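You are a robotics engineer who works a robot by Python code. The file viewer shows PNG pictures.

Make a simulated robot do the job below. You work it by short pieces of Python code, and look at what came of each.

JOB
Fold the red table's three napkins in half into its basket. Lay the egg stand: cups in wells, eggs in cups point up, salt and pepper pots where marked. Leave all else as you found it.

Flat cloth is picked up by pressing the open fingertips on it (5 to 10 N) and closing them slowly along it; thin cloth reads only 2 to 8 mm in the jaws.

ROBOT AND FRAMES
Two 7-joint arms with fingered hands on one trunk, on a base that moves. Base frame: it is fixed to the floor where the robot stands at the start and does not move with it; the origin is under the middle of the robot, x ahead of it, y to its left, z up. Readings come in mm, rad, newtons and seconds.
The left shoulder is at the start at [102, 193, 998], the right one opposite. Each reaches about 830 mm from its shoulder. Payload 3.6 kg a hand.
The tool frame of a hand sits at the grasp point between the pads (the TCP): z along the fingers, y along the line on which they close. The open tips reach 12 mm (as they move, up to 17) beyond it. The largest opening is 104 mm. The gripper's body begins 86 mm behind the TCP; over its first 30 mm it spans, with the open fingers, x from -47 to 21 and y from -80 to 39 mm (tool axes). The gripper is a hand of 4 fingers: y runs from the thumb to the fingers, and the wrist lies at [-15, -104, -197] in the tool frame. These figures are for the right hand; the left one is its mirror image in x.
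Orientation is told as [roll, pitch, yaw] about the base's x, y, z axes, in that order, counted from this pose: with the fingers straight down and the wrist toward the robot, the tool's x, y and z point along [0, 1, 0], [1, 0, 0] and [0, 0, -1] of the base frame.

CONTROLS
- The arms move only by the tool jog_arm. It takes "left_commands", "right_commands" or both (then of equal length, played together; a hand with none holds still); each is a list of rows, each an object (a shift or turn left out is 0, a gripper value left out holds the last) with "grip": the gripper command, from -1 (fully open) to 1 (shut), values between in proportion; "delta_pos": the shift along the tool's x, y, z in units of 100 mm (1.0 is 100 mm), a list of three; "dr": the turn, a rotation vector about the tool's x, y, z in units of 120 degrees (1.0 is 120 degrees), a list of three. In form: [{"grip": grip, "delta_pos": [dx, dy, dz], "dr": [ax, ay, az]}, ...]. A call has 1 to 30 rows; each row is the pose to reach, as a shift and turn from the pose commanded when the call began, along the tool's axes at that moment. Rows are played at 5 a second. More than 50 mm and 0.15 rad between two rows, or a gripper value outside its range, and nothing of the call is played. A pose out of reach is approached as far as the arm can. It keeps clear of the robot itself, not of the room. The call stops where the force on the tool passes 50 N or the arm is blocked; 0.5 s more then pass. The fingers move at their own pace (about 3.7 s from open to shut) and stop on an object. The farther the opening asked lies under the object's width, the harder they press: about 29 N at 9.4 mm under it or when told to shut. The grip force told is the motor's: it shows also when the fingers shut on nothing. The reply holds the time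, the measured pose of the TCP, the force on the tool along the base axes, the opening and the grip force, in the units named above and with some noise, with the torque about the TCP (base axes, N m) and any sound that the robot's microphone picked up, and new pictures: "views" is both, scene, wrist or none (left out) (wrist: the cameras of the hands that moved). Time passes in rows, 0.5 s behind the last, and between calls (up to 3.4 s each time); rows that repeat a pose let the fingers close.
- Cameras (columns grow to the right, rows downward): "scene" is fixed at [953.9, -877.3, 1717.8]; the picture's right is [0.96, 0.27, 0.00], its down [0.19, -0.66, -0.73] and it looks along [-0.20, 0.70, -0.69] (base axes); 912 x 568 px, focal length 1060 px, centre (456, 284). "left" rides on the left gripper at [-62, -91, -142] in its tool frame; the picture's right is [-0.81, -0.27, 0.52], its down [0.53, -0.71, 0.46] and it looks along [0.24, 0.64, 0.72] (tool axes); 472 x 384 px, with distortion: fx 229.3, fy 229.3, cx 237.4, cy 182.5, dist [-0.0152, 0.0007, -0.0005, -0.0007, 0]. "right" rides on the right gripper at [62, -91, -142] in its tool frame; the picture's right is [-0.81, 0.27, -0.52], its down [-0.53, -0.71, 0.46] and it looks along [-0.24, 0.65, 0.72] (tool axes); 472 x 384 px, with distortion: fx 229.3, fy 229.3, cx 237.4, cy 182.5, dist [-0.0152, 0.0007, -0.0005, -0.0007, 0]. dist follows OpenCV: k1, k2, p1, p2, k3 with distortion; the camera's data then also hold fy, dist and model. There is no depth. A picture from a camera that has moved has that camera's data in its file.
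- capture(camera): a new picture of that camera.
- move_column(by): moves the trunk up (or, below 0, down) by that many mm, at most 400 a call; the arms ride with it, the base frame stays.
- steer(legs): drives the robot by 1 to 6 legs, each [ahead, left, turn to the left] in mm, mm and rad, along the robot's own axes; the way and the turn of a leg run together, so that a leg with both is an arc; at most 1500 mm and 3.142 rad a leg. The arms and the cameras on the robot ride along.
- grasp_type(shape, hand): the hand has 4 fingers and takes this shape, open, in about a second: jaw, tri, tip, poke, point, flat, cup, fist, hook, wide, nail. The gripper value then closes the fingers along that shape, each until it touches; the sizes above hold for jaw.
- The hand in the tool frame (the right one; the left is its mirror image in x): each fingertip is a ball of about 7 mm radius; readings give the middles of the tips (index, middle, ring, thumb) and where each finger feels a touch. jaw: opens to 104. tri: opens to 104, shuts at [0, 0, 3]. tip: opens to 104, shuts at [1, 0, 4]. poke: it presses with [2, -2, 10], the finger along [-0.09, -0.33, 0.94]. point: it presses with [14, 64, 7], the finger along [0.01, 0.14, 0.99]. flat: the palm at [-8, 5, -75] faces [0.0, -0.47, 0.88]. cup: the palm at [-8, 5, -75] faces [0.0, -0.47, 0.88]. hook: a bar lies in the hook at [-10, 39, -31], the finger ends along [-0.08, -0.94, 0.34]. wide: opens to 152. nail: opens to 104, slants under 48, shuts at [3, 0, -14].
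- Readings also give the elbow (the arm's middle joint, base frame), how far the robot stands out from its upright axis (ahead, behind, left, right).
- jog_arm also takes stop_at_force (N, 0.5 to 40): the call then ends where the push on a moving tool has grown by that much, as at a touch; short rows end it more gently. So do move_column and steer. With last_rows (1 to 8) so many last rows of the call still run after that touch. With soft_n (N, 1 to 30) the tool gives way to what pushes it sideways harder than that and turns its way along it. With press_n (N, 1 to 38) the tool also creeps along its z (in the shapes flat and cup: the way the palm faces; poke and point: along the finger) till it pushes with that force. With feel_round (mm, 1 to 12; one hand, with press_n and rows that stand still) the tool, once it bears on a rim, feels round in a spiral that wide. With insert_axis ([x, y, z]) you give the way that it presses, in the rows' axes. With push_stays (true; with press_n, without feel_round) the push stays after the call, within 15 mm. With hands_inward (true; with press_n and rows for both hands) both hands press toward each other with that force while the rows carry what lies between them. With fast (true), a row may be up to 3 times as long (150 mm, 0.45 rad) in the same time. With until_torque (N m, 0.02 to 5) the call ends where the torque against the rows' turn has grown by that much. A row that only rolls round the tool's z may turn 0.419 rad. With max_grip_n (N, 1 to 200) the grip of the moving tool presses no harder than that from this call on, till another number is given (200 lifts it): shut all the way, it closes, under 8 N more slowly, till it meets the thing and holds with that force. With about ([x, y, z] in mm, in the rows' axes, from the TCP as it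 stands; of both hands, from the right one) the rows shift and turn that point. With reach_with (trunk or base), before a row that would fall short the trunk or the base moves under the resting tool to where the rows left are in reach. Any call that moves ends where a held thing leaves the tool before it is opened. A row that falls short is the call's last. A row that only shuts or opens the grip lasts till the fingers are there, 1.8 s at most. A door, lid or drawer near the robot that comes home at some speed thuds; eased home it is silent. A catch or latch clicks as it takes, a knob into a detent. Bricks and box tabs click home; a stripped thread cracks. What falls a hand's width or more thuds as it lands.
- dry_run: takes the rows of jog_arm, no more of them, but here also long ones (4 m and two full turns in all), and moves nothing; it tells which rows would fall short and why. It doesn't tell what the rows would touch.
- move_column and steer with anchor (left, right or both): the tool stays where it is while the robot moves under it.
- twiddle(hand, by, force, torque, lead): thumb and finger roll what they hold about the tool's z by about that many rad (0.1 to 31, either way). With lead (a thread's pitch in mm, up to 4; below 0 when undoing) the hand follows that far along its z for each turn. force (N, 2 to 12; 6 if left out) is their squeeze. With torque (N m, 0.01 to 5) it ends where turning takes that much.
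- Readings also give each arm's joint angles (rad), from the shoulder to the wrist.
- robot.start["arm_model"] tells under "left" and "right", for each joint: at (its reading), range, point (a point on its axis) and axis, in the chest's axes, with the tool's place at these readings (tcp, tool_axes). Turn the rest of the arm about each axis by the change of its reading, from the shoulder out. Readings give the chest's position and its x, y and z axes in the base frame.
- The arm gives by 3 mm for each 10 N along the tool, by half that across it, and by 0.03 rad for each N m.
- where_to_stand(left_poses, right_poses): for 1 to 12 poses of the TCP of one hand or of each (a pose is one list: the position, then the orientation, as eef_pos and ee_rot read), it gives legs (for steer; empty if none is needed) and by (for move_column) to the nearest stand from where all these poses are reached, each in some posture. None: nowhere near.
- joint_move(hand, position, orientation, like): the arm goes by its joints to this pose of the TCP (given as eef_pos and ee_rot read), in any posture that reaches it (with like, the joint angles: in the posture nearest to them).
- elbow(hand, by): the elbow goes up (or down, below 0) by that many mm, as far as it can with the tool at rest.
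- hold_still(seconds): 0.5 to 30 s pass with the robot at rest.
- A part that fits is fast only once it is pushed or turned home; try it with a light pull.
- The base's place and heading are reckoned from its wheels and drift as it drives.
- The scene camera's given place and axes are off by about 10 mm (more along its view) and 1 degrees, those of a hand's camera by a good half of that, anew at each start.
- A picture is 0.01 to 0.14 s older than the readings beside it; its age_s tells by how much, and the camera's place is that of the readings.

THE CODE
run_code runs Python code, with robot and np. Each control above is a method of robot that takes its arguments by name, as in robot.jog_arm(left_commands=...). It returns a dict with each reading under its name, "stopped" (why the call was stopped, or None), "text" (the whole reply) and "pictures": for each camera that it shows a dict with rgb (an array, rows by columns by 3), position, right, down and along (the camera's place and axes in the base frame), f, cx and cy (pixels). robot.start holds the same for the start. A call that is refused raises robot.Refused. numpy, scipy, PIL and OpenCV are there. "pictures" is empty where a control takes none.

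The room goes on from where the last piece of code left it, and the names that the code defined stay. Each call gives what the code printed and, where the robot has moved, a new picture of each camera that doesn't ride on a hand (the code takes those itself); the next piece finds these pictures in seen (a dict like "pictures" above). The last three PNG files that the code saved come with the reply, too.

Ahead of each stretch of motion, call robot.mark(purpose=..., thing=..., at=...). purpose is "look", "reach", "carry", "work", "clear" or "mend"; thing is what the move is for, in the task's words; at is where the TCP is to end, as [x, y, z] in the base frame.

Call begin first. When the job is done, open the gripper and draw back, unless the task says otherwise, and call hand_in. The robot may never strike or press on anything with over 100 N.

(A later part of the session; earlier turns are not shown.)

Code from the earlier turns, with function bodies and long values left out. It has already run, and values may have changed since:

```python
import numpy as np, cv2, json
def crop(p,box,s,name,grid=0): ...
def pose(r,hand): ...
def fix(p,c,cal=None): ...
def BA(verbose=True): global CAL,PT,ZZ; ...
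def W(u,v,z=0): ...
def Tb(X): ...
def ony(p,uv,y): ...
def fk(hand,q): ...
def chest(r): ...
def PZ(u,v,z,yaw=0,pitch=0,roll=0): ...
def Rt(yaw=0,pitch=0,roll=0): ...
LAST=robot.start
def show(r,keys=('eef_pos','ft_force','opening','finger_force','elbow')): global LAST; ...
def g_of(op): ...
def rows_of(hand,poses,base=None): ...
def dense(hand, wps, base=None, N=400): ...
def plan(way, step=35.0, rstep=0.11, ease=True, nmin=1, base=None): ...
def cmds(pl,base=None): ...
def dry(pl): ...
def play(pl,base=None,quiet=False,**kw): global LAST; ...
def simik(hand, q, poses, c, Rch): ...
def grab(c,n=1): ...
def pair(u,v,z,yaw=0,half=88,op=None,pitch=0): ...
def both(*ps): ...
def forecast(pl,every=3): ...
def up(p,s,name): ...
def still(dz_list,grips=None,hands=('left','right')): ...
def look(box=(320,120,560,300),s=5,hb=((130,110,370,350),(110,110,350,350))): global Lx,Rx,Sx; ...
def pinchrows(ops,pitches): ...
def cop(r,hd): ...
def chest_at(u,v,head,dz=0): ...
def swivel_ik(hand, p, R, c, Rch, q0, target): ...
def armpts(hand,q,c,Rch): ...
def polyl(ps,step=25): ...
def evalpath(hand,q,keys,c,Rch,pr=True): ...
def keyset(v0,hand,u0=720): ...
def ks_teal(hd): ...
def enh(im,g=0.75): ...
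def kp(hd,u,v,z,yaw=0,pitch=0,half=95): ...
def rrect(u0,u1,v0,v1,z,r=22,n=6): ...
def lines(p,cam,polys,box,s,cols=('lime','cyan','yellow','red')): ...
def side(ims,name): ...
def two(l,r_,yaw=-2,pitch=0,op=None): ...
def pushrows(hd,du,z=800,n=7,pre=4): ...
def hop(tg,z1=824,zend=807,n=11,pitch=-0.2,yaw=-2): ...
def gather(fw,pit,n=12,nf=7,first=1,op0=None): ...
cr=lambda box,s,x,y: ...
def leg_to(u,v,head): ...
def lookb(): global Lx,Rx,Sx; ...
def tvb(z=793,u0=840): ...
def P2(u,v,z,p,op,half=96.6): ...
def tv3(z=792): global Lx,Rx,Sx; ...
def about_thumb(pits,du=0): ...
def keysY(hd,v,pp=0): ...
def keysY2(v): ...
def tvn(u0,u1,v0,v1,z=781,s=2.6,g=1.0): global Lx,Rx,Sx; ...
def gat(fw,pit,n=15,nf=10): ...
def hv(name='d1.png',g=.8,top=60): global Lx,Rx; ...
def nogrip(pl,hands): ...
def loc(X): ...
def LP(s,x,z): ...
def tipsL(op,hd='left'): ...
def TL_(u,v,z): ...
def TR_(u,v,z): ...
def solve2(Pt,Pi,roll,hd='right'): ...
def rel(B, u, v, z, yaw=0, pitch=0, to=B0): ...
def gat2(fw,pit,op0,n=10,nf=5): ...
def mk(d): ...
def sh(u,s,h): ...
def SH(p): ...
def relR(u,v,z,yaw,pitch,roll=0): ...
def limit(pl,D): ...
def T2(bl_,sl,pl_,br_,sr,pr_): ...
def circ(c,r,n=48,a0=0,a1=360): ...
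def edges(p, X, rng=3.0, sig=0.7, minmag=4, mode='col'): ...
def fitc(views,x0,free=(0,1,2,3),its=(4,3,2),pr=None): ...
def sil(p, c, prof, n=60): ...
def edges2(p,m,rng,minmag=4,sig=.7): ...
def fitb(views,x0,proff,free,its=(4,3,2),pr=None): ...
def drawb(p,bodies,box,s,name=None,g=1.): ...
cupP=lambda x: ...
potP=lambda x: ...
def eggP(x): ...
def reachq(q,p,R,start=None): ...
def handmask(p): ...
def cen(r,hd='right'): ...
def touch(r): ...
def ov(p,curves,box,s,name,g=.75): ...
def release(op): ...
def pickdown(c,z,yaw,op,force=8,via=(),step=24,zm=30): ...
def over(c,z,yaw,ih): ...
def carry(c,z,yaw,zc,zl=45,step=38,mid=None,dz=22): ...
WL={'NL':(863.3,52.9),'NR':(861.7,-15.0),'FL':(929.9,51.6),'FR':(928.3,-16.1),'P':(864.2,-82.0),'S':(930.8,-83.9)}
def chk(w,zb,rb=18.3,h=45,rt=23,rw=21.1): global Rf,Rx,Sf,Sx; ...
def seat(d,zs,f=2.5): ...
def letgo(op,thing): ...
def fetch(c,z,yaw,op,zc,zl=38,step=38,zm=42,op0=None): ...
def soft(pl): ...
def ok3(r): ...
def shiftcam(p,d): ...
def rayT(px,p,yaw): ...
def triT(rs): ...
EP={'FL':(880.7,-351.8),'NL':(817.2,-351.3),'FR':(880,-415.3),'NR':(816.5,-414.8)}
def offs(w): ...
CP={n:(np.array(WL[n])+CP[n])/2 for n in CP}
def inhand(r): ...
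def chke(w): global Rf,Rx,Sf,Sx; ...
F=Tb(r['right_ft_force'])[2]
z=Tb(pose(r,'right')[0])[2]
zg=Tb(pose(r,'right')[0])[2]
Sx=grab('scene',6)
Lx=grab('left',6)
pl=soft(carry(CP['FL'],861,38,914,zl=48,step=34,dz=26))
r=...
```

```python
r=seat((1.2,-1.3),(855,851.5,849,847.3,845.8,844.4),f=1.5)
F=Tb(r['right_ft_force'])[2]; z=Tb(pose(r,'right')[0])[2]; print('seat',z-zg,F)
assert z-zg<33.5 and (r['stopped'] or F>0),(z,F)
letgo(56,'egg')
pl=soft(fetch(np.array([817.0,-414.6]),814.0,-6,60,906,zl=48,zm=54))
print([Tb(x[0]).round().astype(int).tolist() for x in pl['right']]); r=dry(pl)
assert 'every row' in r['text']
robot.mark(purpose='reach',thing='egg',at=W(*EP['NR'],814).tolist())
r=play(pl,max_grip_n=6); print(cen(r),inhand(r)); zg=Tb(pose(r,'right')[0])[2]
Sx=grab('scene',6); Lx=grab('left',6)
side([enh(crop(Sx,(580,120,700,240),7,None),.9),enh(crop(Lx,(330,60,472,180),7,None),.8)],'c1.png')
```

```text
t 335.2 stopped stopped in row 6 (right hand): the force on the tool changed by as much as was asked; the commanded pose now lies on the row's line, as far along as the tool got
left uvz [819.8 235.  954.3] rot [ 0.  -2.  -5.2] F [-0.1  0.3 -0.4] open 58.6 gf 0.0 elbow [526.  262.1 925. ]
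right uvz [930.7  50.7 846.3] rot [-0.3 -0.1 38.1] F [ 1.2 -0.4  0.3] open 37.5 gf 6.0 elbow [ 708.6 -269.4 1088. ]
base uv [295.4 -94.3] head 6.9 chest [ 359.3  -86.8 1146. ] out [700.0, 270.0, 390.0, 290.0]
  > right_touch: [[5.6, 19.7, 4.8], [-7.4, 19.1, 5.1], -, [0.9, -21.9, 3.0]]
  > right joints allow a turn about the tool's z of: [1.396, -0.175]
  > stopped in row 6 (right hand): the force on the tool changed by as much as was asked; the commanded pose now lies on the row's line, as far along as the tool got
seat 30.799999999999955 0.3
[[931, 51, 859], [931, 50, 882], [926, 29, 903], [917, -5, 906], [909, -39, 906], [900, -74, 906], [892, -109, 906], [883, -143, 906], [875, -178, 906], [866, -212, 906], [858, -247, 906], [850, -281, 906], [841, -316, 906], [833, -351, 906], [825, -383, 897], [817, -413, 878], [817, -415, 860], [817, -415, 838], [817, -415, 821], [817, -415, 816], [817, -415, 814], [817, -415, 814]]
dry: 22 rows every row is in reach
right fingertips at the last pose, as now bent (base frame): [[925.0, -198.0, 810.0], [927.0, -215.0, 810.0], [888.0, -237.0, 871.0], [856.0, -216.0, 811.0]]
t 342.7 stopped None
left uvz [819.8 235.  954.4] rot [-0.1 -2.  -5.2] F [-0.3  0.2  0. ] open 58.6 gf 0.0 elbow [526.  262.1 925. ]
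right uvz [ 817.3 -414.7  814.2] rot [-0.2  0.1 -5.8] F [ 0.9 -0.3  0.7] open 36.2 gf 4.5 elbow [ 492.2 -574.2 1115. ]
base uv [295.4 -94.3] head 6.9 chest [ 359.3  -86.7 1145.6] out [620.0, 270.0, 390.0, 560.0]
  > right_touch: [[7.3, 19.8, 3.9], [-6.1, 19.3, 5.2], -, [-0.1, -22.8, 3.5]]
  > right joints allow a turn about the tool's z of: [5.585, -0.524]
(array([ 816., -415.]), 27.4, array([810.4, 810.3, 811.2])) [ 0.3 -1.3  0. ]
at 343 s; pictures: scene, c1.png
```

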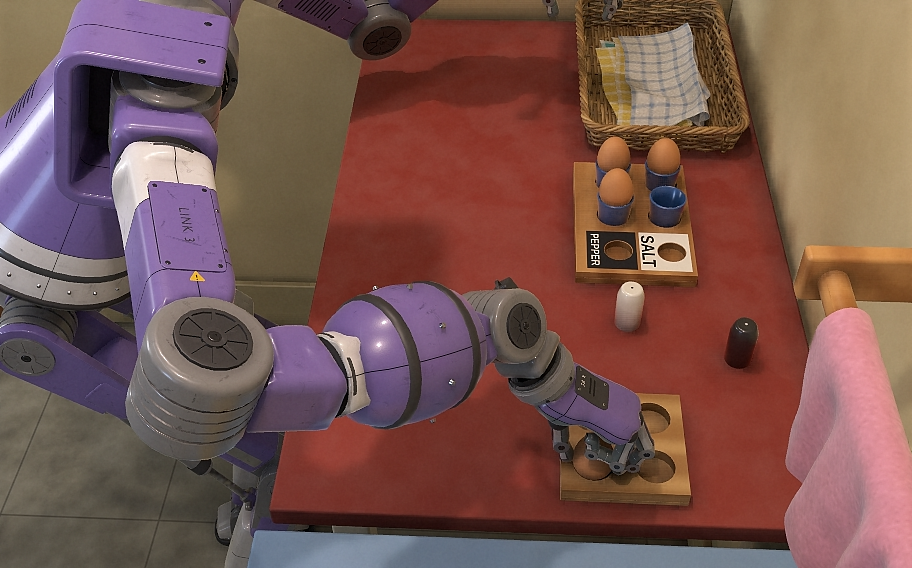

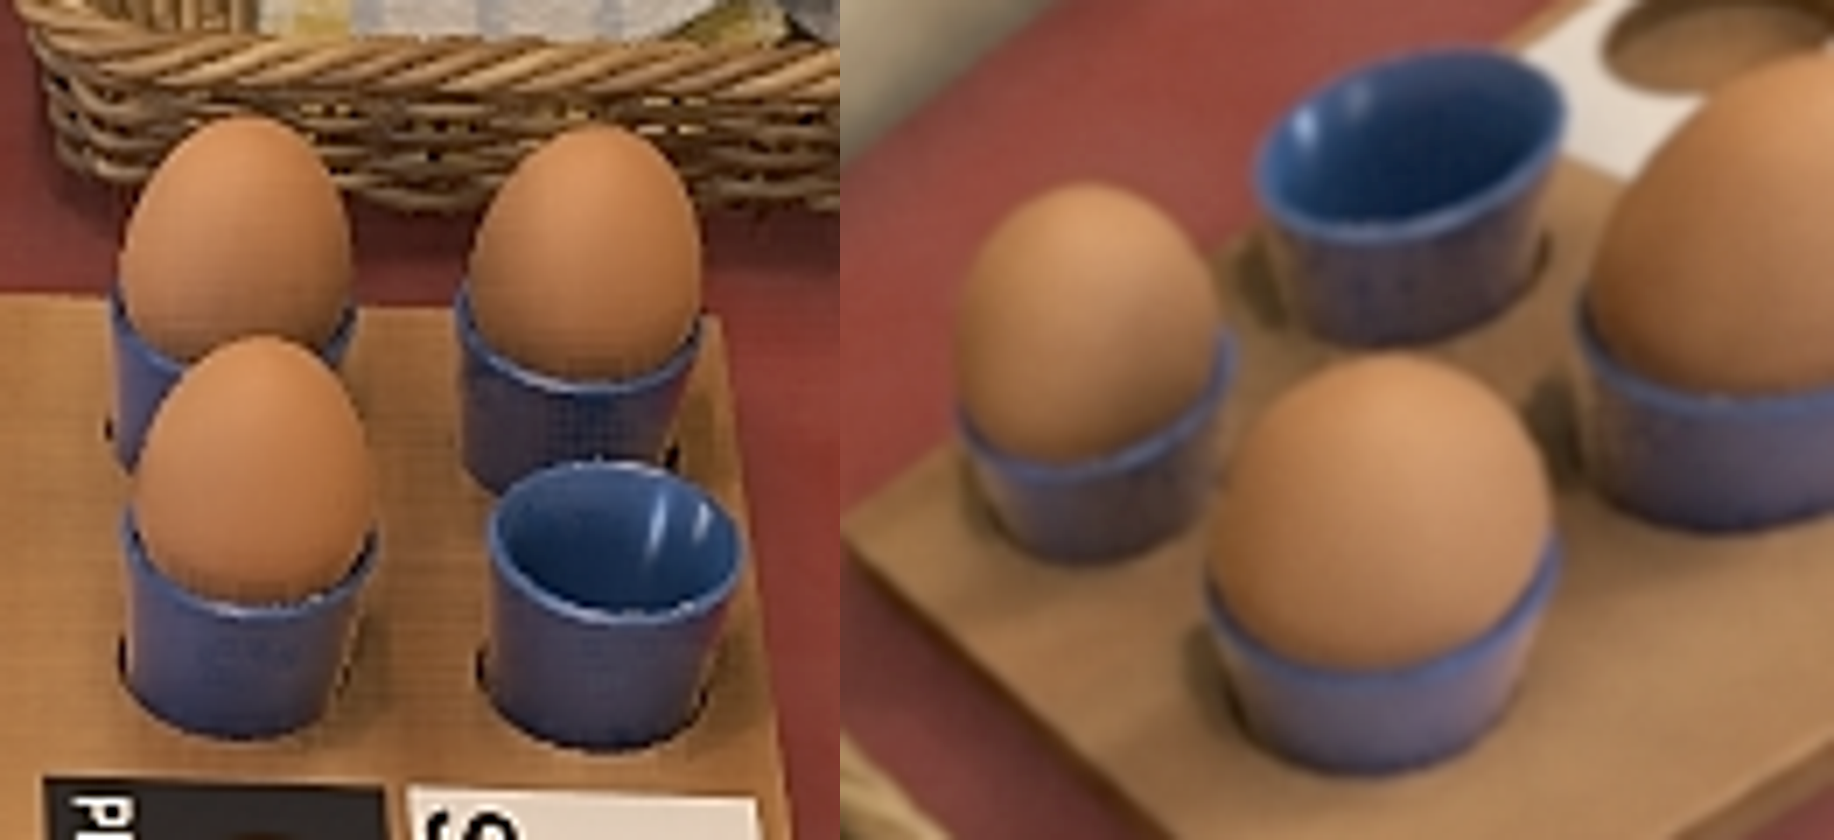

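```python
robot.mark(purpose='carry',thing='egg',at=W(*CP['FR'],846).tolist())
pl=soft(carry(CP['FR']+[.6,-.3],860,36,897,zl=46,step=34,dz=20))
print([Tb(x[0]).round().astype(int).tolist() for x in pl['right']])
r=dry(pl)
if 'every row' in r['text']:
    r=play(pl); chke(CP['FR'])
```

```text
[[817, -415, 820], [817, -414, 832], [818, -411, 863], [824, -390, 885], [832, -362, 897], [841, -331, 897], [850, -301, 897], [858, -270, 897], [867, -240, 897], [875, -209, 897], [884, -179, 897], [893, -148, 897], [901, -118, 897], [910, -87, 897], [919, -57, 896], [927, -28, 887], [930, -16, 869], [930, -15, 860]]
dry: 18 rows every row is in reach
right fingertips at the last pose, as now bent (base frame): [[918.0, 226.0, 857.0], [930.0, 216.0, 857.0], [923.0, 181.0, 921.0], [890.0, 181.0, 858.0]]
t 346.8 stopped None
left uvz [819.9 235.  954.4] rot [ 0.  -2.  -5.2] F [0.1 0.5 0.1] open 58.6 gf 0.1 elbow [526.  262.1 925. ]
right uvz [931.3 -15.4 861.1] rot [ 0.1 -0.2 35.7] F [ 0.8 -0.8 -0.4] open 35.6 gf 5.9 elbow [ 704.6 -333.2 1101. ]
base uv [295.4 -94.3] head 6.9 chest [ 359.3  -86.7 1146.2] out [700.0, 270.0, 390.0, 350.0]
  > right_touch: [[6.9, 18.6, 3.6], [-5.8, 20.5, 4.1], -, [-1.0, -23.3, 3.5]]
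  > right joints allow a turn about the tool's z of: [1.745, -0.175]
egg at [929.5 -16.1] 855.9 cup [928.5 -15.7]
at 347 s; pictures: scene, c1.png
```

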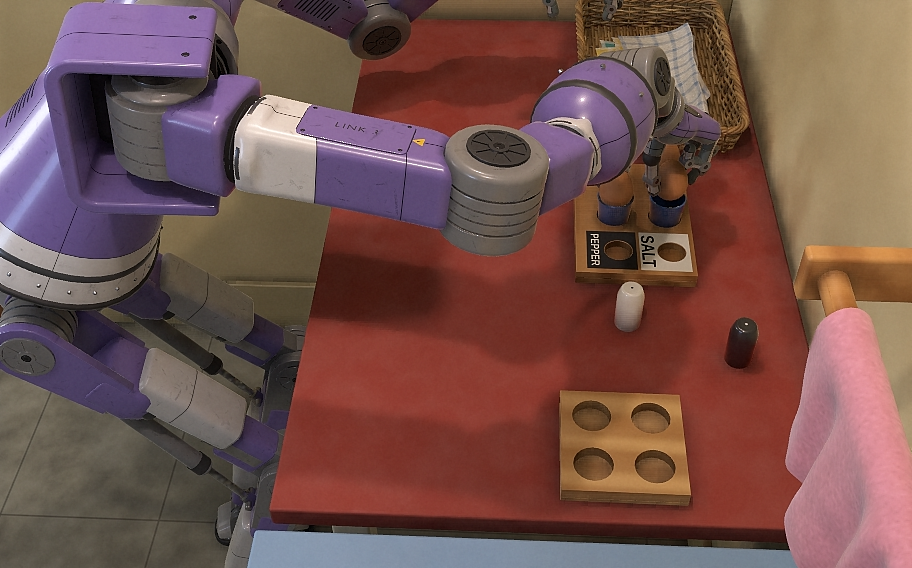

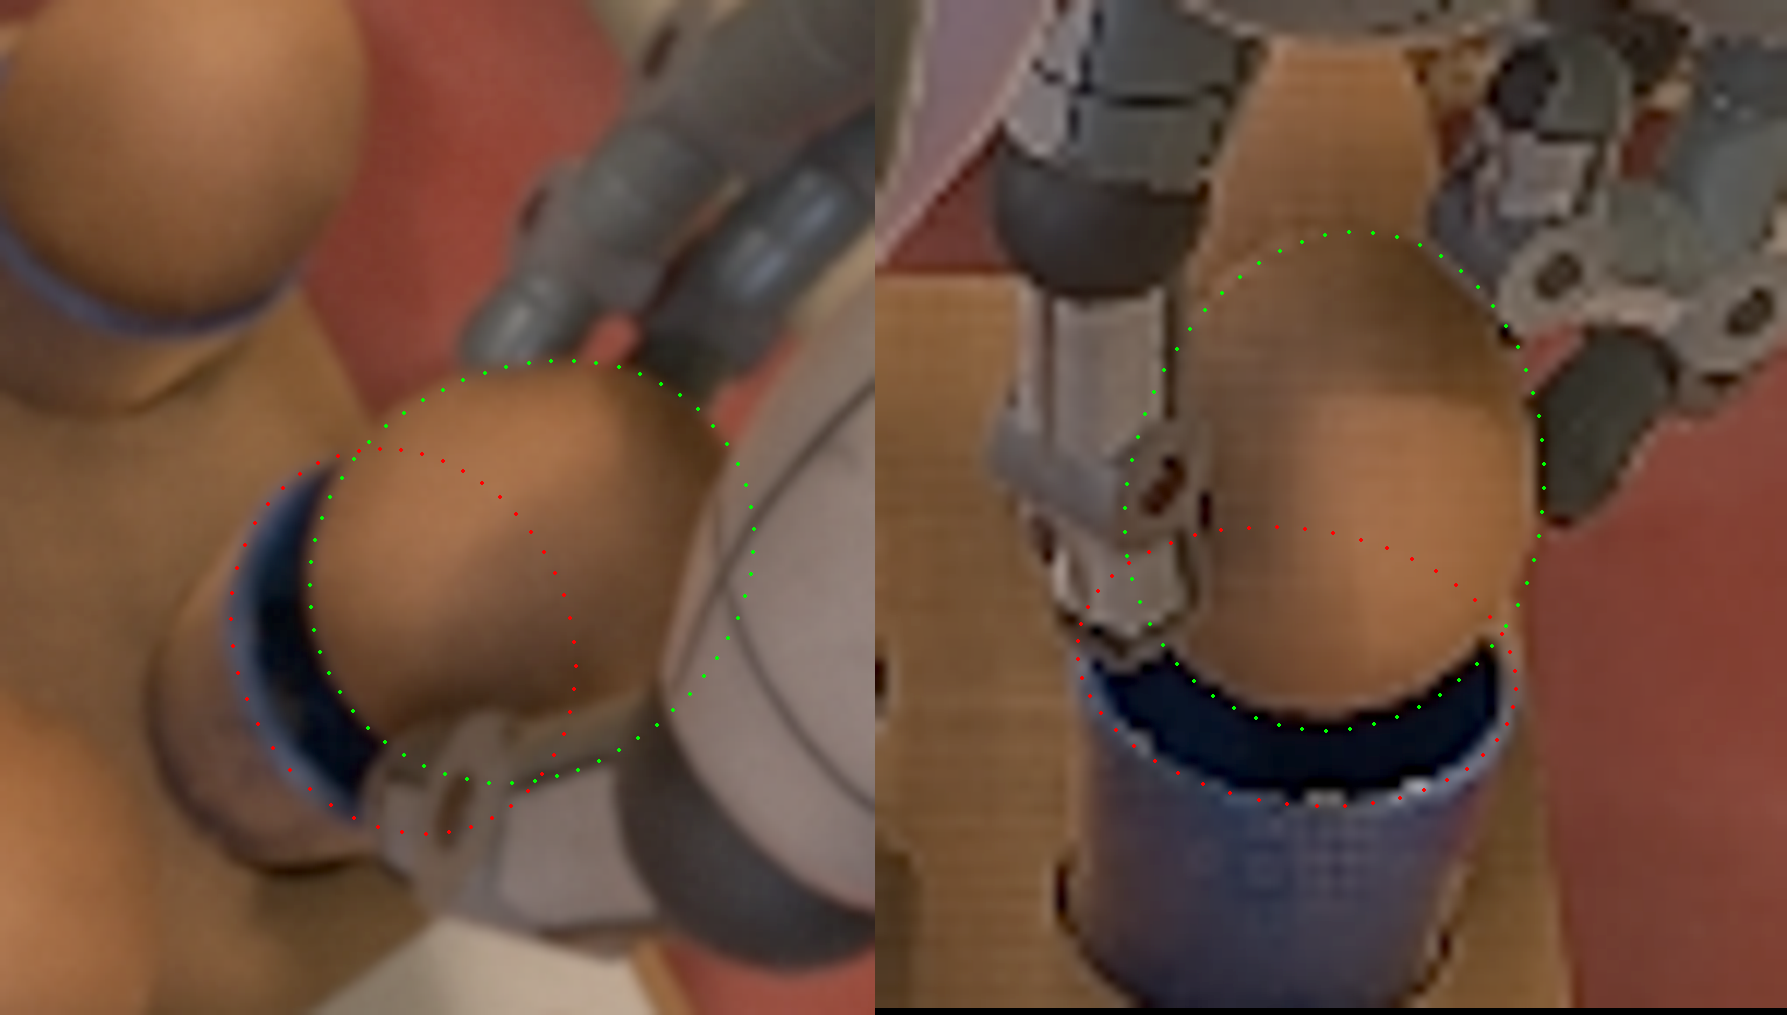

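```python
r=seat((-.7,0),(856,852,849,847,845.3,843.8),f=1.5)
F=Tb(r['right_ft_force'])[2]; z=Tb(pose(r,'right')[0])[2]; print('seat',z-zg,F)
assert z-zg<33.5 and (r['stopped'] or F>0),(z,F)
letgo(56,'egg')
pl=soft(fetch(np.array([869.8,-190.8]),818,12,51,898,zl=47,zm=48,step=34))
print([Tb(x[0]).round().astype(int).tolist() for x in pl['right']]); r=dry(pl)
assert 'every row' in r['text']
robot.mark(purpose='reach',thing='salt pot',at=W(869.8,-190.8,818).tolist())
r=play(pl,max_grip_n=8); print(cen(r),inhand(r)); zg=Tb(pose(r,'right')[0])[2]
Sx=grab('scene',6); Lx=grab('left',6); Rx=grab('right',8); Rf=handmask(fix(Rx,'right'))
side([enh(crop(Sx,(580,120,700,240),7,None),.9),enh(crop(Lx,(330,60,472,180),7,None),.8)],'c1.png')
enh(crop(Rx,(0,0,472,384),3,None),.75).save('c2.png')
print(fitc([Rf],[931.5,-84.1,800.3,17.7],free=(0,1,3)).round(1),fitc([Rf],[865,-82,800.3,18.8],free=(0,1,3)).round(1))
```

```text
t 348.8 stopped stopped in row 6 (right hand): the force on the tool changed by as much as was asked; the commanded pose now lies on the row's line, as far along as the tool got
left uvz [819.8 235.  954.4] rot [ 0.  -2.  -5.2] F [-0.   0.4  0. ] open 58.6 gf 0.1 elbow [526.  262.1 925. ]
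right uvz [930.4 -15.7 845. ] rot [ 0.1 -0.2 35.7] F [ 0.9 -0.7  1.2] open 36.2 gf 5.3 elbow [ 703.8 -332.  1092. ]
base uv [295.4 -94.3] head 6.9 chest [ 359.2  -86.8 1146.2] out [700.0, 270.0, 390.0, 350.0]
  > right_touch: [[7.5, 19.2, 3.8], [-5.3, 19.6, 4.0], -, [-1.7, -22.5, 4.8]]
  > right joints allow a turn about the tool's z of: [1.745, -0.175]
  > stopped in row 6 (right hand): the force on the tool changed by as much as was asked; the commanded pose now lies on the row's line, as far along as the tool got
seat 30.799999999999955 1.2
[[930, -16, 856], [930, -16, 876], [925, -30, 896], [915, -60, 898], [906, -87, 898], [898, -109, 898], [889, -135, 898], [879, -163, 891], [870, -189, 876], [870, -191, 858], [870, -191, 840], [870, -191, 825], [870, -191, 820], [870, -191, 818], [870, -191, 818]]
dry: 15 rows every row is in reach
right fingertips at the last pose, as now bent (base frame): [[918.0, 41.0, 814.0], [926.0, 26.0, 814.0], [895.0, -8.0, 874.0], [858.0, 2.0, 815.0]]
t 355.1 stopped None
left uvz [819.9 234.9 954.4] rot [-0.1 -2.  -5.2] F [0.  0.6 0.1] open 58.6 gf 0.1 elbow [526.  262.1 925. ]
right uvz [ 870.  -191.1  817.7] rot [ 0.3  0.3 12.4] F [ 0.8 -0.6  0.6] open 25.7 gf 8.3 elbow [ 636.6 -474.3 1088. ]
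base uv [295.4 -94.3] head 6.9 chest [ 359.4  -86.8 1145.8] out [620.0, 270.0, 390.0, 480.0]
  > right_touch: [[6.5, 14.5, 3.8], [-7.2, 14.2, 3.7], -, [0.3, -15.5, 2.7]]
  > right joints allow a turn about the tool's z of: [5.411, -0.524]
(array([ 870.1, -191.5]), 21.1, array([813.8, 812.3, 813.9])) [ 0.2 -0.   0. ]
[932.  -84.7 800.3  17.6] [865.2 -82.8 800.3  18.8]
at 355 s; pictures: scene, c1.png, c2.png
```

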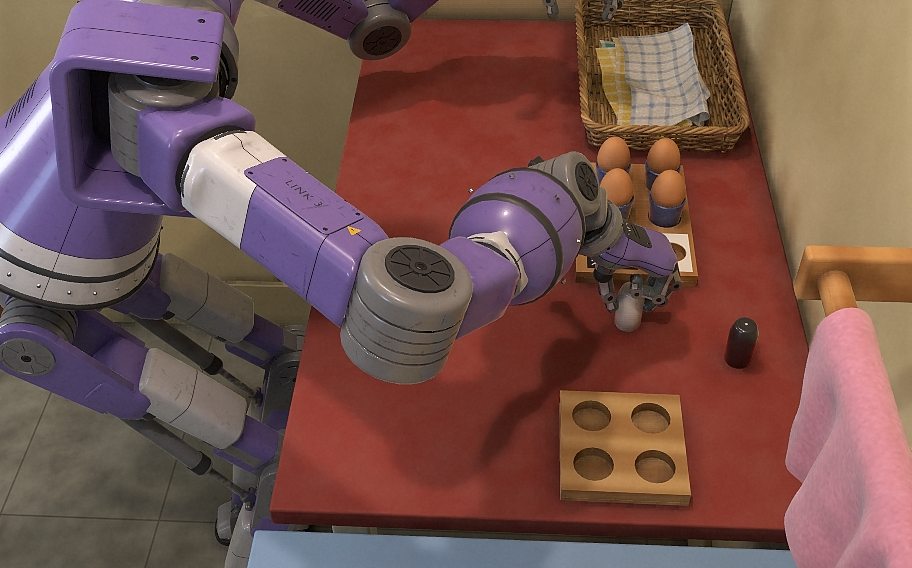

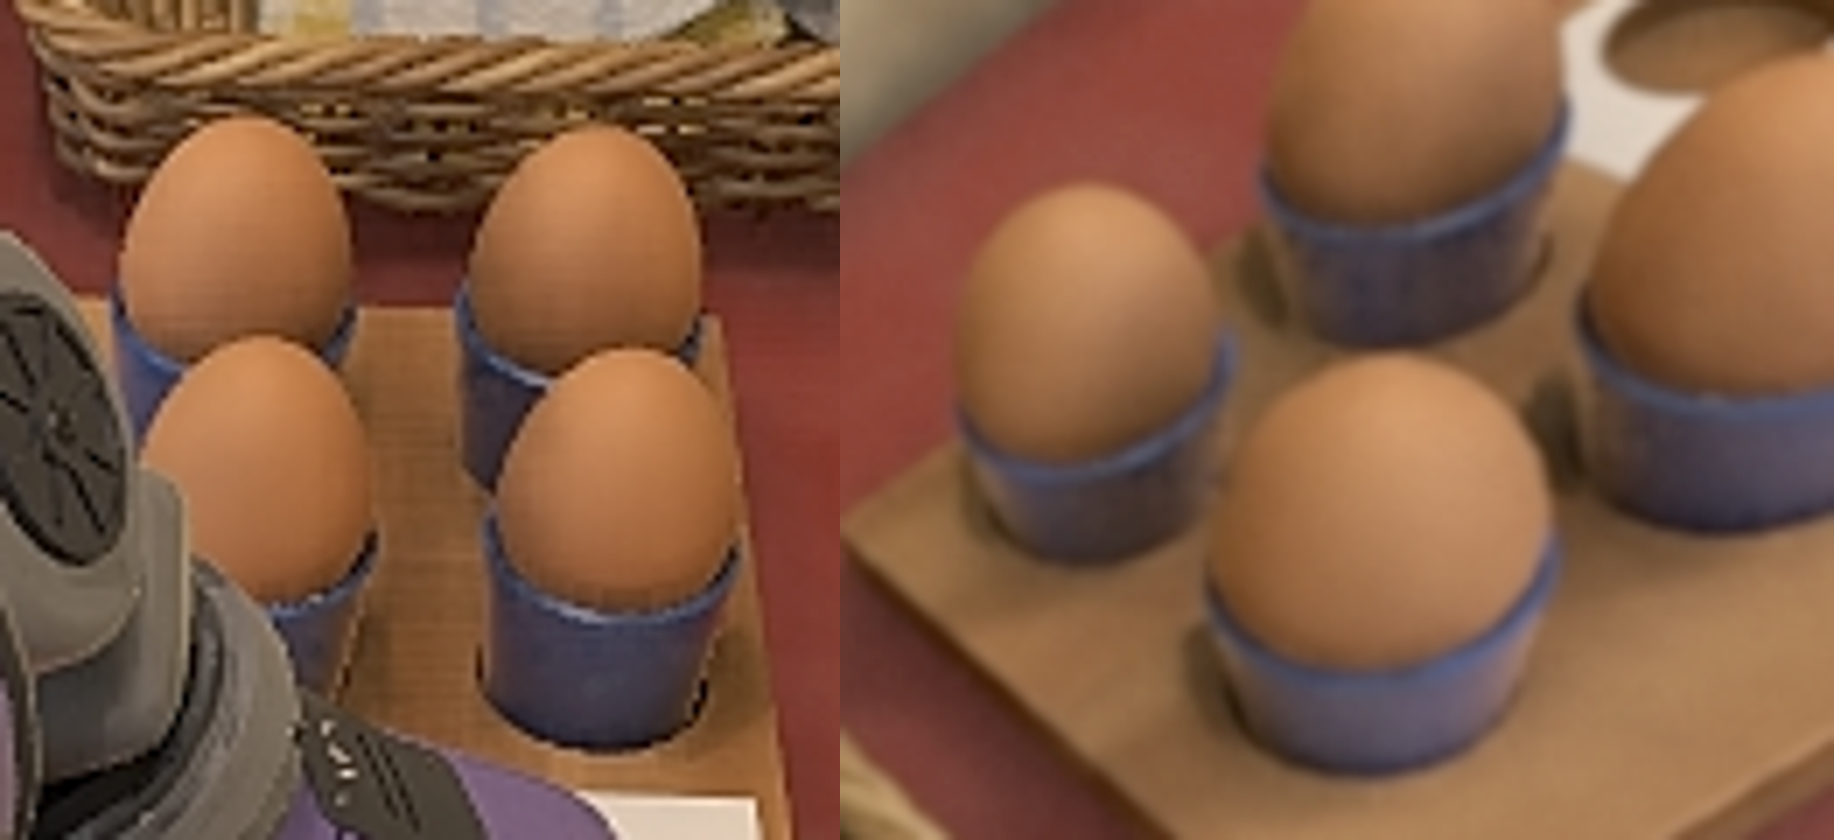

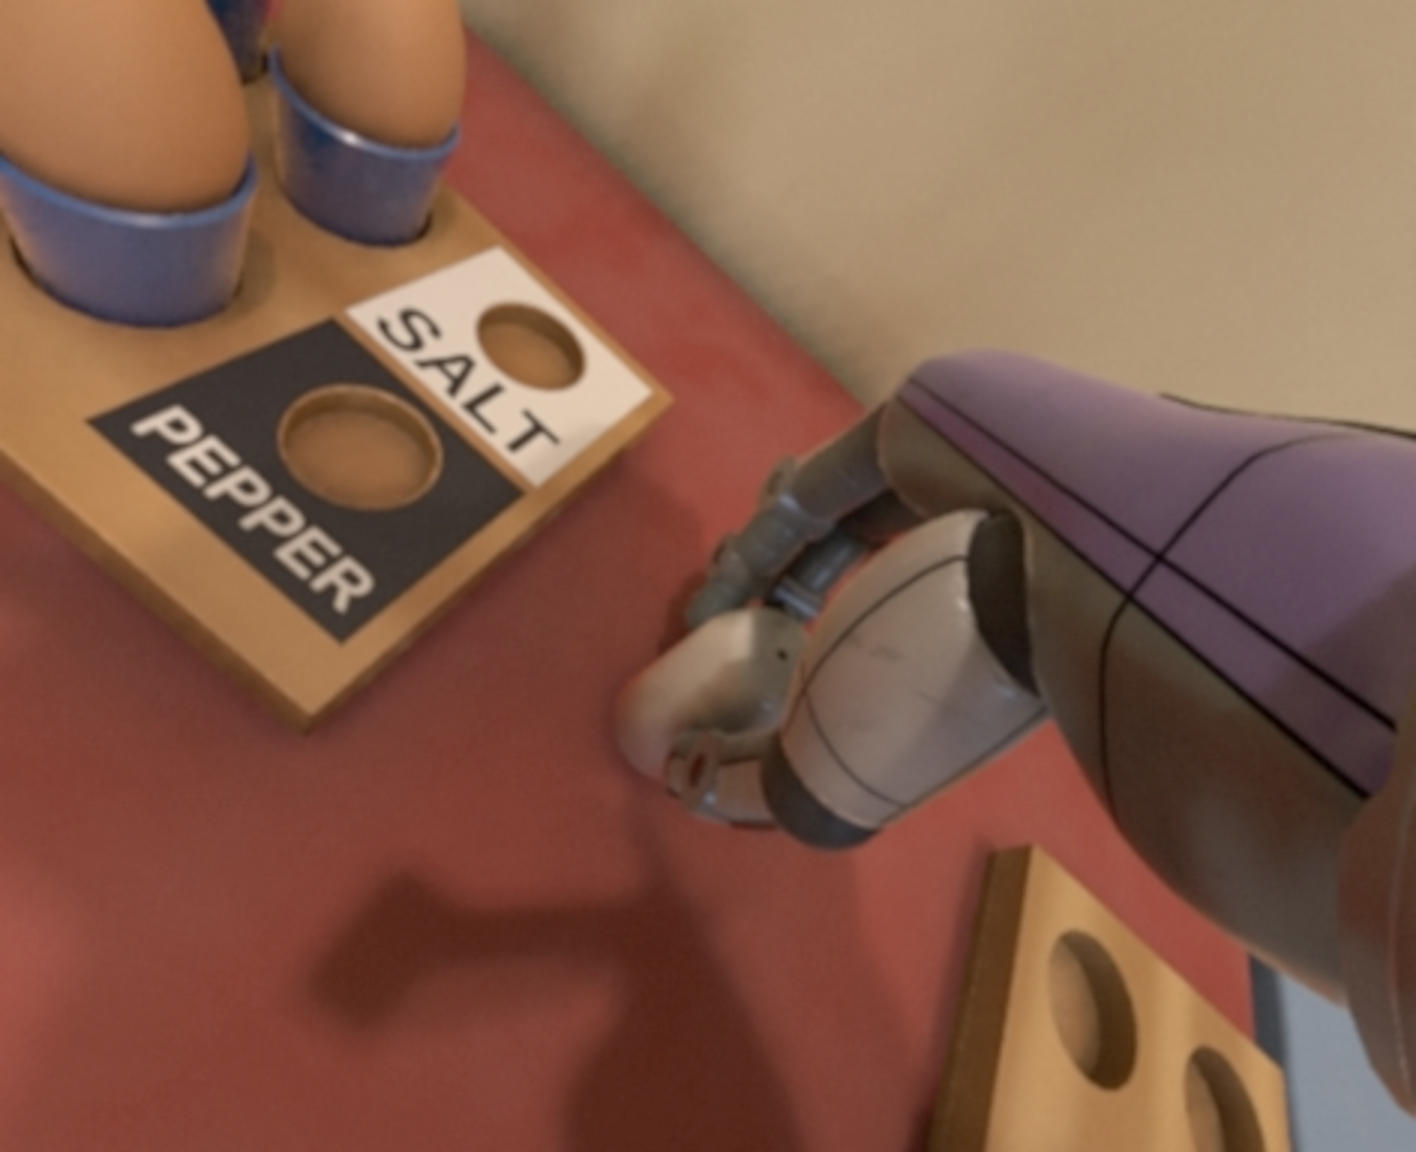

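```python
WL['S']=(931.6,-84.3); WL['P']=(865.0,-82.4)
robot.mark(purpose='carry',thing='salt pot',at=W(*WL['S'],828).tolist())
P,Rg=over(WL['S'],843.5,8,inhand(LAST)); b=Tb(P)
pl=nogrip(plan({'right':[(W(874,-184,844),Rt(12,0),None),(W(902,-136,864),Rt(10,0),None),(W(b[0]-3,b[1]-5,856),Rg,None),(P,Rg,None)]},step=26,rstep=.12),('right',))
print([Tb(x[0]).round().astype(int).tolist() for x in pl['right']])
r=dry(pl)
if 'every row' in r['text']:
    r=play(pl); chk(WL['S'],Tb(pose(r,'right')[0])[2]-(zg-780),rb=15,h=59,rt=12,rw=17.7)
```

```text
[[871, -189, 831], [877, -178, 850], [889, -159, 860], [900, -139, 864], [912, -118, 863], [924, -98, 859], [931, -86, 850], [932, -85, 844]]
dry: 8 rows every row is in reach
right fingertips at the last pose, as now bent (base frame): [[940.0, 151.0, 839.0], [947.0, 135.0, 840.0], [928.0, 110.0, 905.0], [906.0, 128.0, 840.0]]
t 357.1 stopped None
left uvz [819.9 234.9 954.4] rot [ 0.  -2.  -5.2] F [0.  0.5 0. ] open 58.6 gf 0.0 elbow [526.  262.1 925. ]
right uvz [932.7 -84.8 843.5] rot [-0.2 -0.3  7.9] F [ 0.8 -0.7 -0.1] open 24.8 gf 8.1 elbow [ 695.9 -365.1 1089. ]
base uv [295.4 -94.4] head 6.9 chest [ 359.4  -86.8 1145.8] out [690.0, 270.0, 390.0, 380.0]
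  > right_touch: [[5.9, 14.0, 4.5], [-6.9, 13.8, 4.7], -, [-0.2, -15.1, 2.8]]
  > right joints allow a turn about the tool's z of: [1.571, -0.698]
thing at [932.6 -84.5] well (931.6, -84.3)
at 357 s; pictures: scene, c1.png
```

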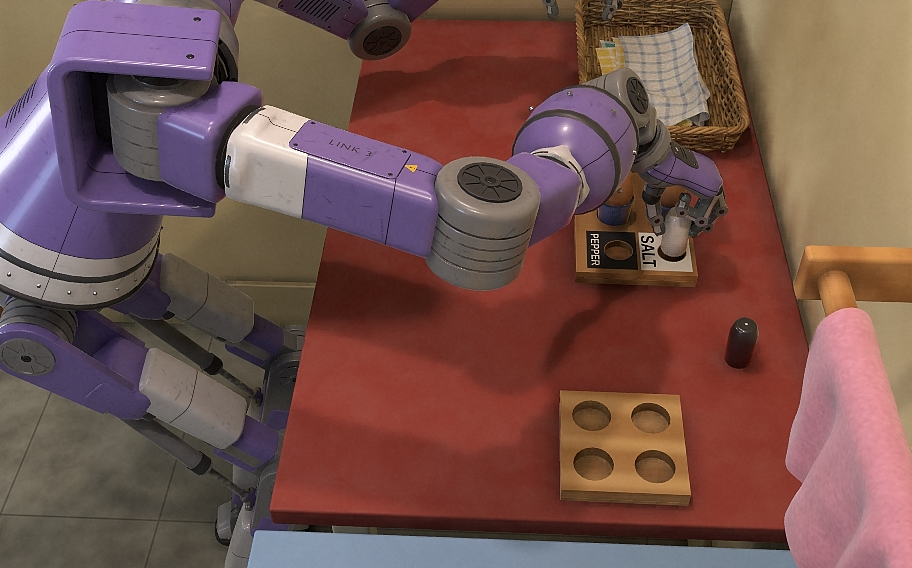

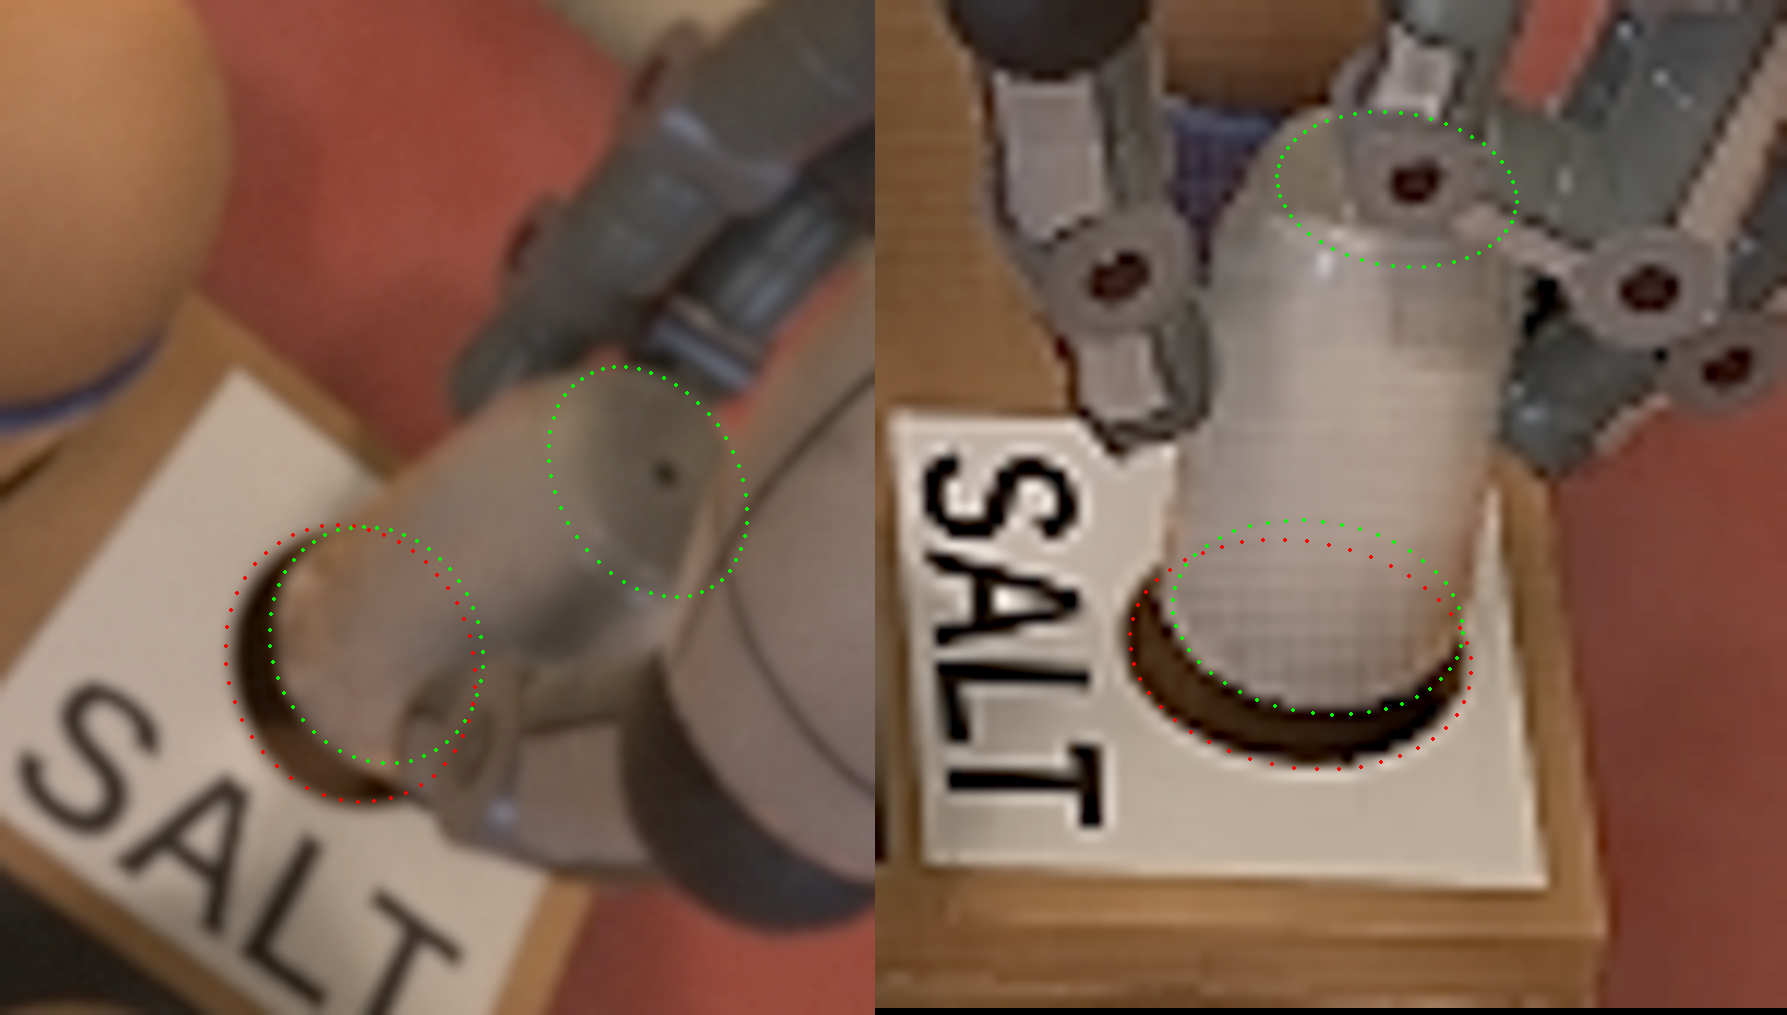

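```python
r=seat((-.9,0),(839.5,835.5,832,829.5,827.5,826),f=2)
F=Tb(r['right_ft_force'])[2]; z=Tb(pose(r,'right')[0])[2]; print('seat',z-zg,F)
assert z-zg<11.5,(z,F)
letgo(48,'salt pot')
pl=soft(fetch(np.array([991.8,-245.0]),818,-4,51,886,zl=43,zm=44,step=34))
print([Tb(x[0]).round().astype(int).tolist() for x in pl['right']]); r=dry(pl)
assert 'every row' in r['text']
robot.mark(purpose='reach',thing='pepper pot',at=W(991.8,-245,818).tolist())
r=play(pl,max_grip_n=8); print(cen(r),inhand(r)); zg=Tb(pose(r,'right')[0])[2]
Rx=grab('right',8); enh(crop(Rx,(0,0,472,384),3,None),.7).save('c2.png')
```

```text
t 359.2 stopped stopped in row 6 (right hand): the force on the tool changed by as much as was asked; the commanded pose now lies on the row's line, as far along as the tool got
left uvz [819.8 235.  954.3] rot [-0.1 -2.  -5.2] F [-0.1  0.5 -0.1] open 58.6 gf 0.1 elbow [526.  262.1 925. ]
right uvz [931.2 -84.4 827.6] rot [-0.2 -0.4  7.9] F [ 0.7 -0.2  0.8] open 24.8 gf 7.9 elbow [ 694.1 -363.7 1080. ]
base uv [295.4 -94.3] head 6.9 chest [ 359.3  -86.7 1145.8] out [680.0, 270.0, 390.0, 380.0]
  > right_touch: [[6.0, 13.2, 3.6], [-6.3, 14.0, 4.0], -, [-0.4, -15.6, 2.5]]
  > right joints allow a turn about the tool's z of: [1.571, -0.698]
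  > stopped in row 6 (right hand): the force on the tool changed by as much as was asked; the commanded pose now lies on the row's line, as far along as the tool got
seat 9.899999999999977 0.8
[[931, -85, 838], [931, -85, 859], [937, -100, 880], [948, -129, 886], [959, -158, 886], [970, -187, 886], [981, -216, 883], [991, -243, 872], [992, -245, 854], [992, -245, 838], [992, -245, 825], [992, -245, 820], [992, -245, 818], [992, -245, 818]]
dry: 14 rows every row is in reach
right fingertips at the last pose, as now bent (base frame): [[1050.0, 8.0, 813.0], [1053.0, -9.0, 813.0], [1018.0, -32.0, 873.0], [989.0, -11.0, 814.0]]
t 365.2 stopped None
left uvz [819.8 235.  954.4] rot [-0.1 -2.  -5.2] F [ 0.   0.6 -0.2] open 58.6 gf 0.1 elbow [526.  262.1 925. ]
right uvz [ 991.7 -245.4  817.7] rot [ 0.1  0.1 -3.9] F [ 0.5 -0.1  0.5] open 25.9 gf 6.0 elbow [ 665.9 -429.9 1080. ]
base uv [295.4 -94.3] head 6.9 chest [ 359.3  -86.7 1145.8] out [720.0, 270.0, 390.0, 440.0]
  > right_touch: [[5.7, 14.0, 4.0], [-6.0, 14.6, 4.2], -, [-0.1, -16.5, 2.6]]
  > right joints allow a turn about the tool's z of: [1.396, -0.524]
(array([ 990.8, -246.6]), 21.1, array([813.7, 814.1, 814.6])) [-0.2 -0.8  0. ]
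at 365 s; pictures: scene, c2.png
```

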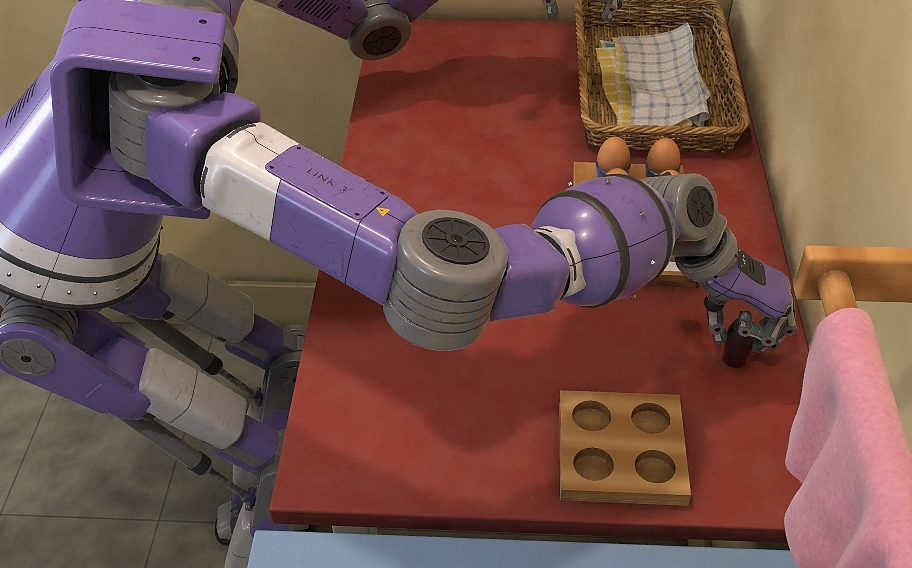

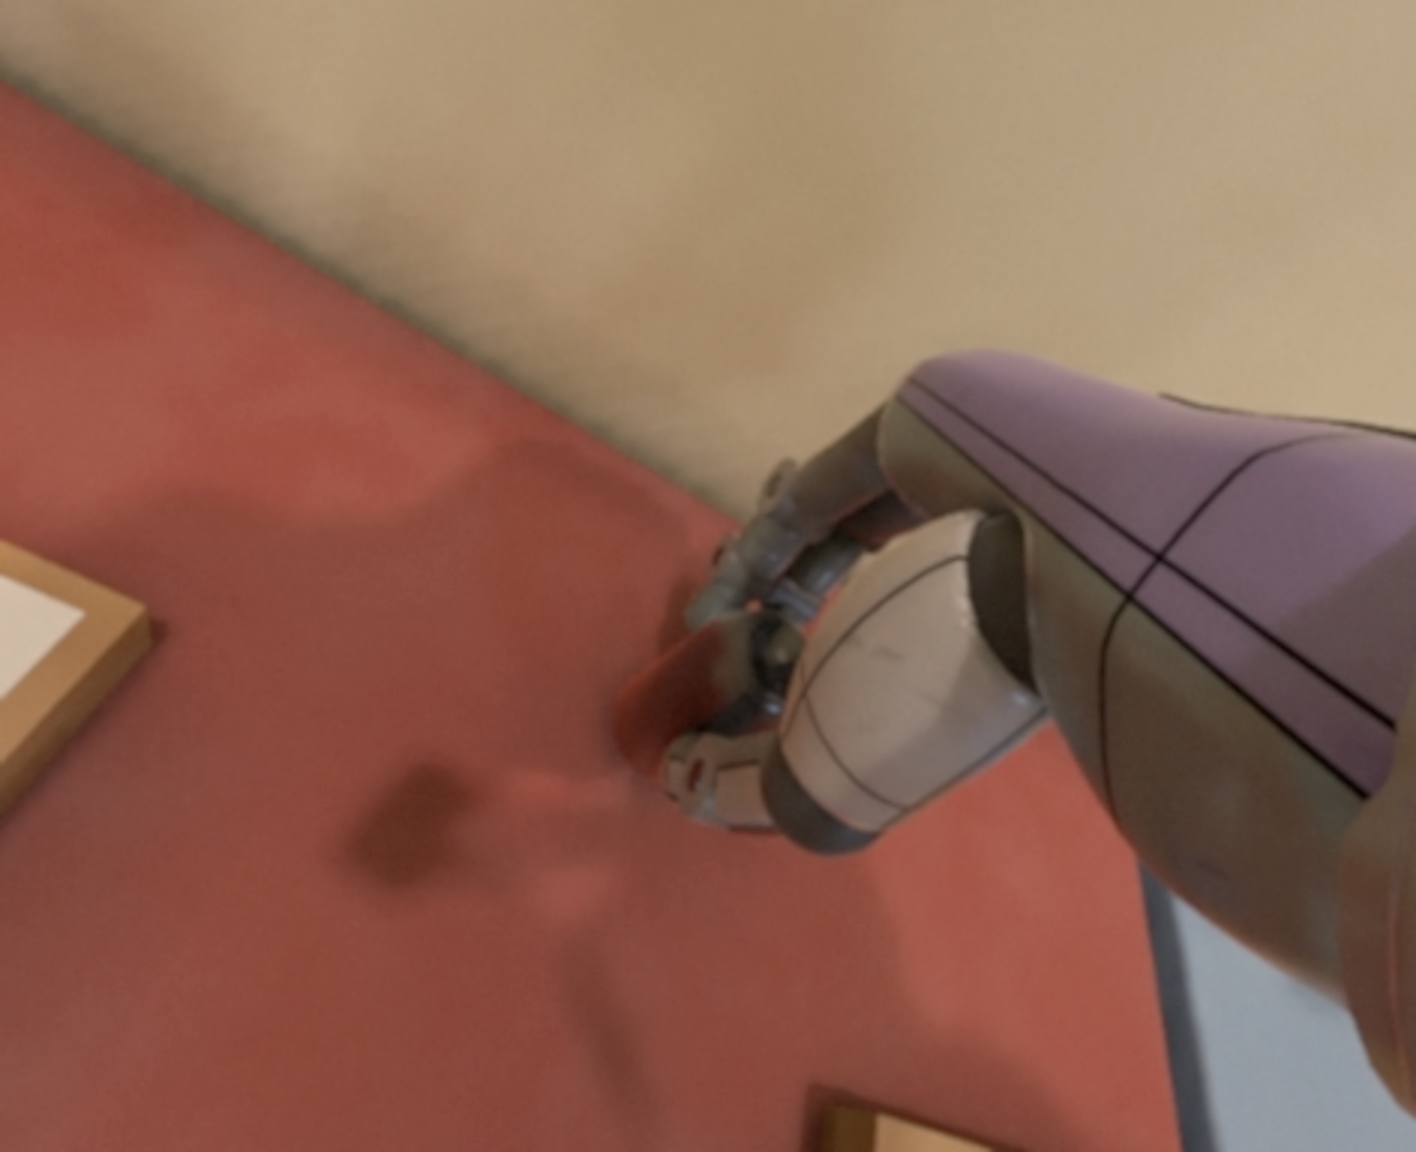

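```python
robot.mark(purpose='carry',thing='pepper pot',at=W(*WL['P'],828).tolist())
P,Rg=over(WL['P'],843.5,-40,inhand(LAST)); b=Tb(P)
pl=nogrip(plan({'right':[(W(984,-239,846),Rt(-8,0),None),(W(915,-170,868),Rt(-28,0),None),(W(b[0]+4,b[1]-7,857),Rg,None),(P,Rg,None)]},step=28,rstep=.11),('right',))
print([Tb(x[0]).round().astype(int).tolist() for x in pl['right']])
r=dry(pl)
if 'every row' in r['text']:
    r=play(pl); chk(WL['P'],Tb(pose(r,'right')[0])[2]-(zg-780),rb=15,h=59,rt=12,rw=17.7)
```

```text
[[989, -244, 831], [979, -235, 850], [961, -219, 859], [943, -202, 864], [926, -184, 867], [910, -164, 868], [897, -142, 867], [885, -120, 864], [874, -98, 860], [867, -85, 850], [866, -83, 844]]
dry: 11 rows every row is in reach
right fingertips at the last pose, as now bent (base frame): [[881.0, 123.0, 839.0], [874.0, 107.0, 839.0], [844.0, 104.0, 903.0], [841.0, 133.0, 840.0]]
t 367.8 stopped None
left uvz [819.9 235.  954.4] rot [ 0.  -2.  -5.2] F [ 0.   0.5 -0.1] open 58.6 gf 0.1 elbow [526.  262.1 925. ]
right uvz [866.  -81.8 843.1] rot [ -0.4   0.1 -40.4] F [ 1.  -0.4 -0.2] open 25.7 gf 8.1 elbow [ 707.  -301.9 1084. ]
base uv [295.4 -94.3] head 6.9 chest [ 359.4  -86.8 1145.7] out [620.0, 270.0, 390.0, 320.0]
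  > right_touch: [[7.2, 13.3, 4.0], [-7.3, 13.7, 4.2], -, [-0.8, -16.3, 2.0]]
  > right joints allow a turn about the tool's z of: [1.571, -1.745]
thing at [865.3 -81.3] well (865.0, -82.4)
at 368 s; pictures: scene, c1.png
```

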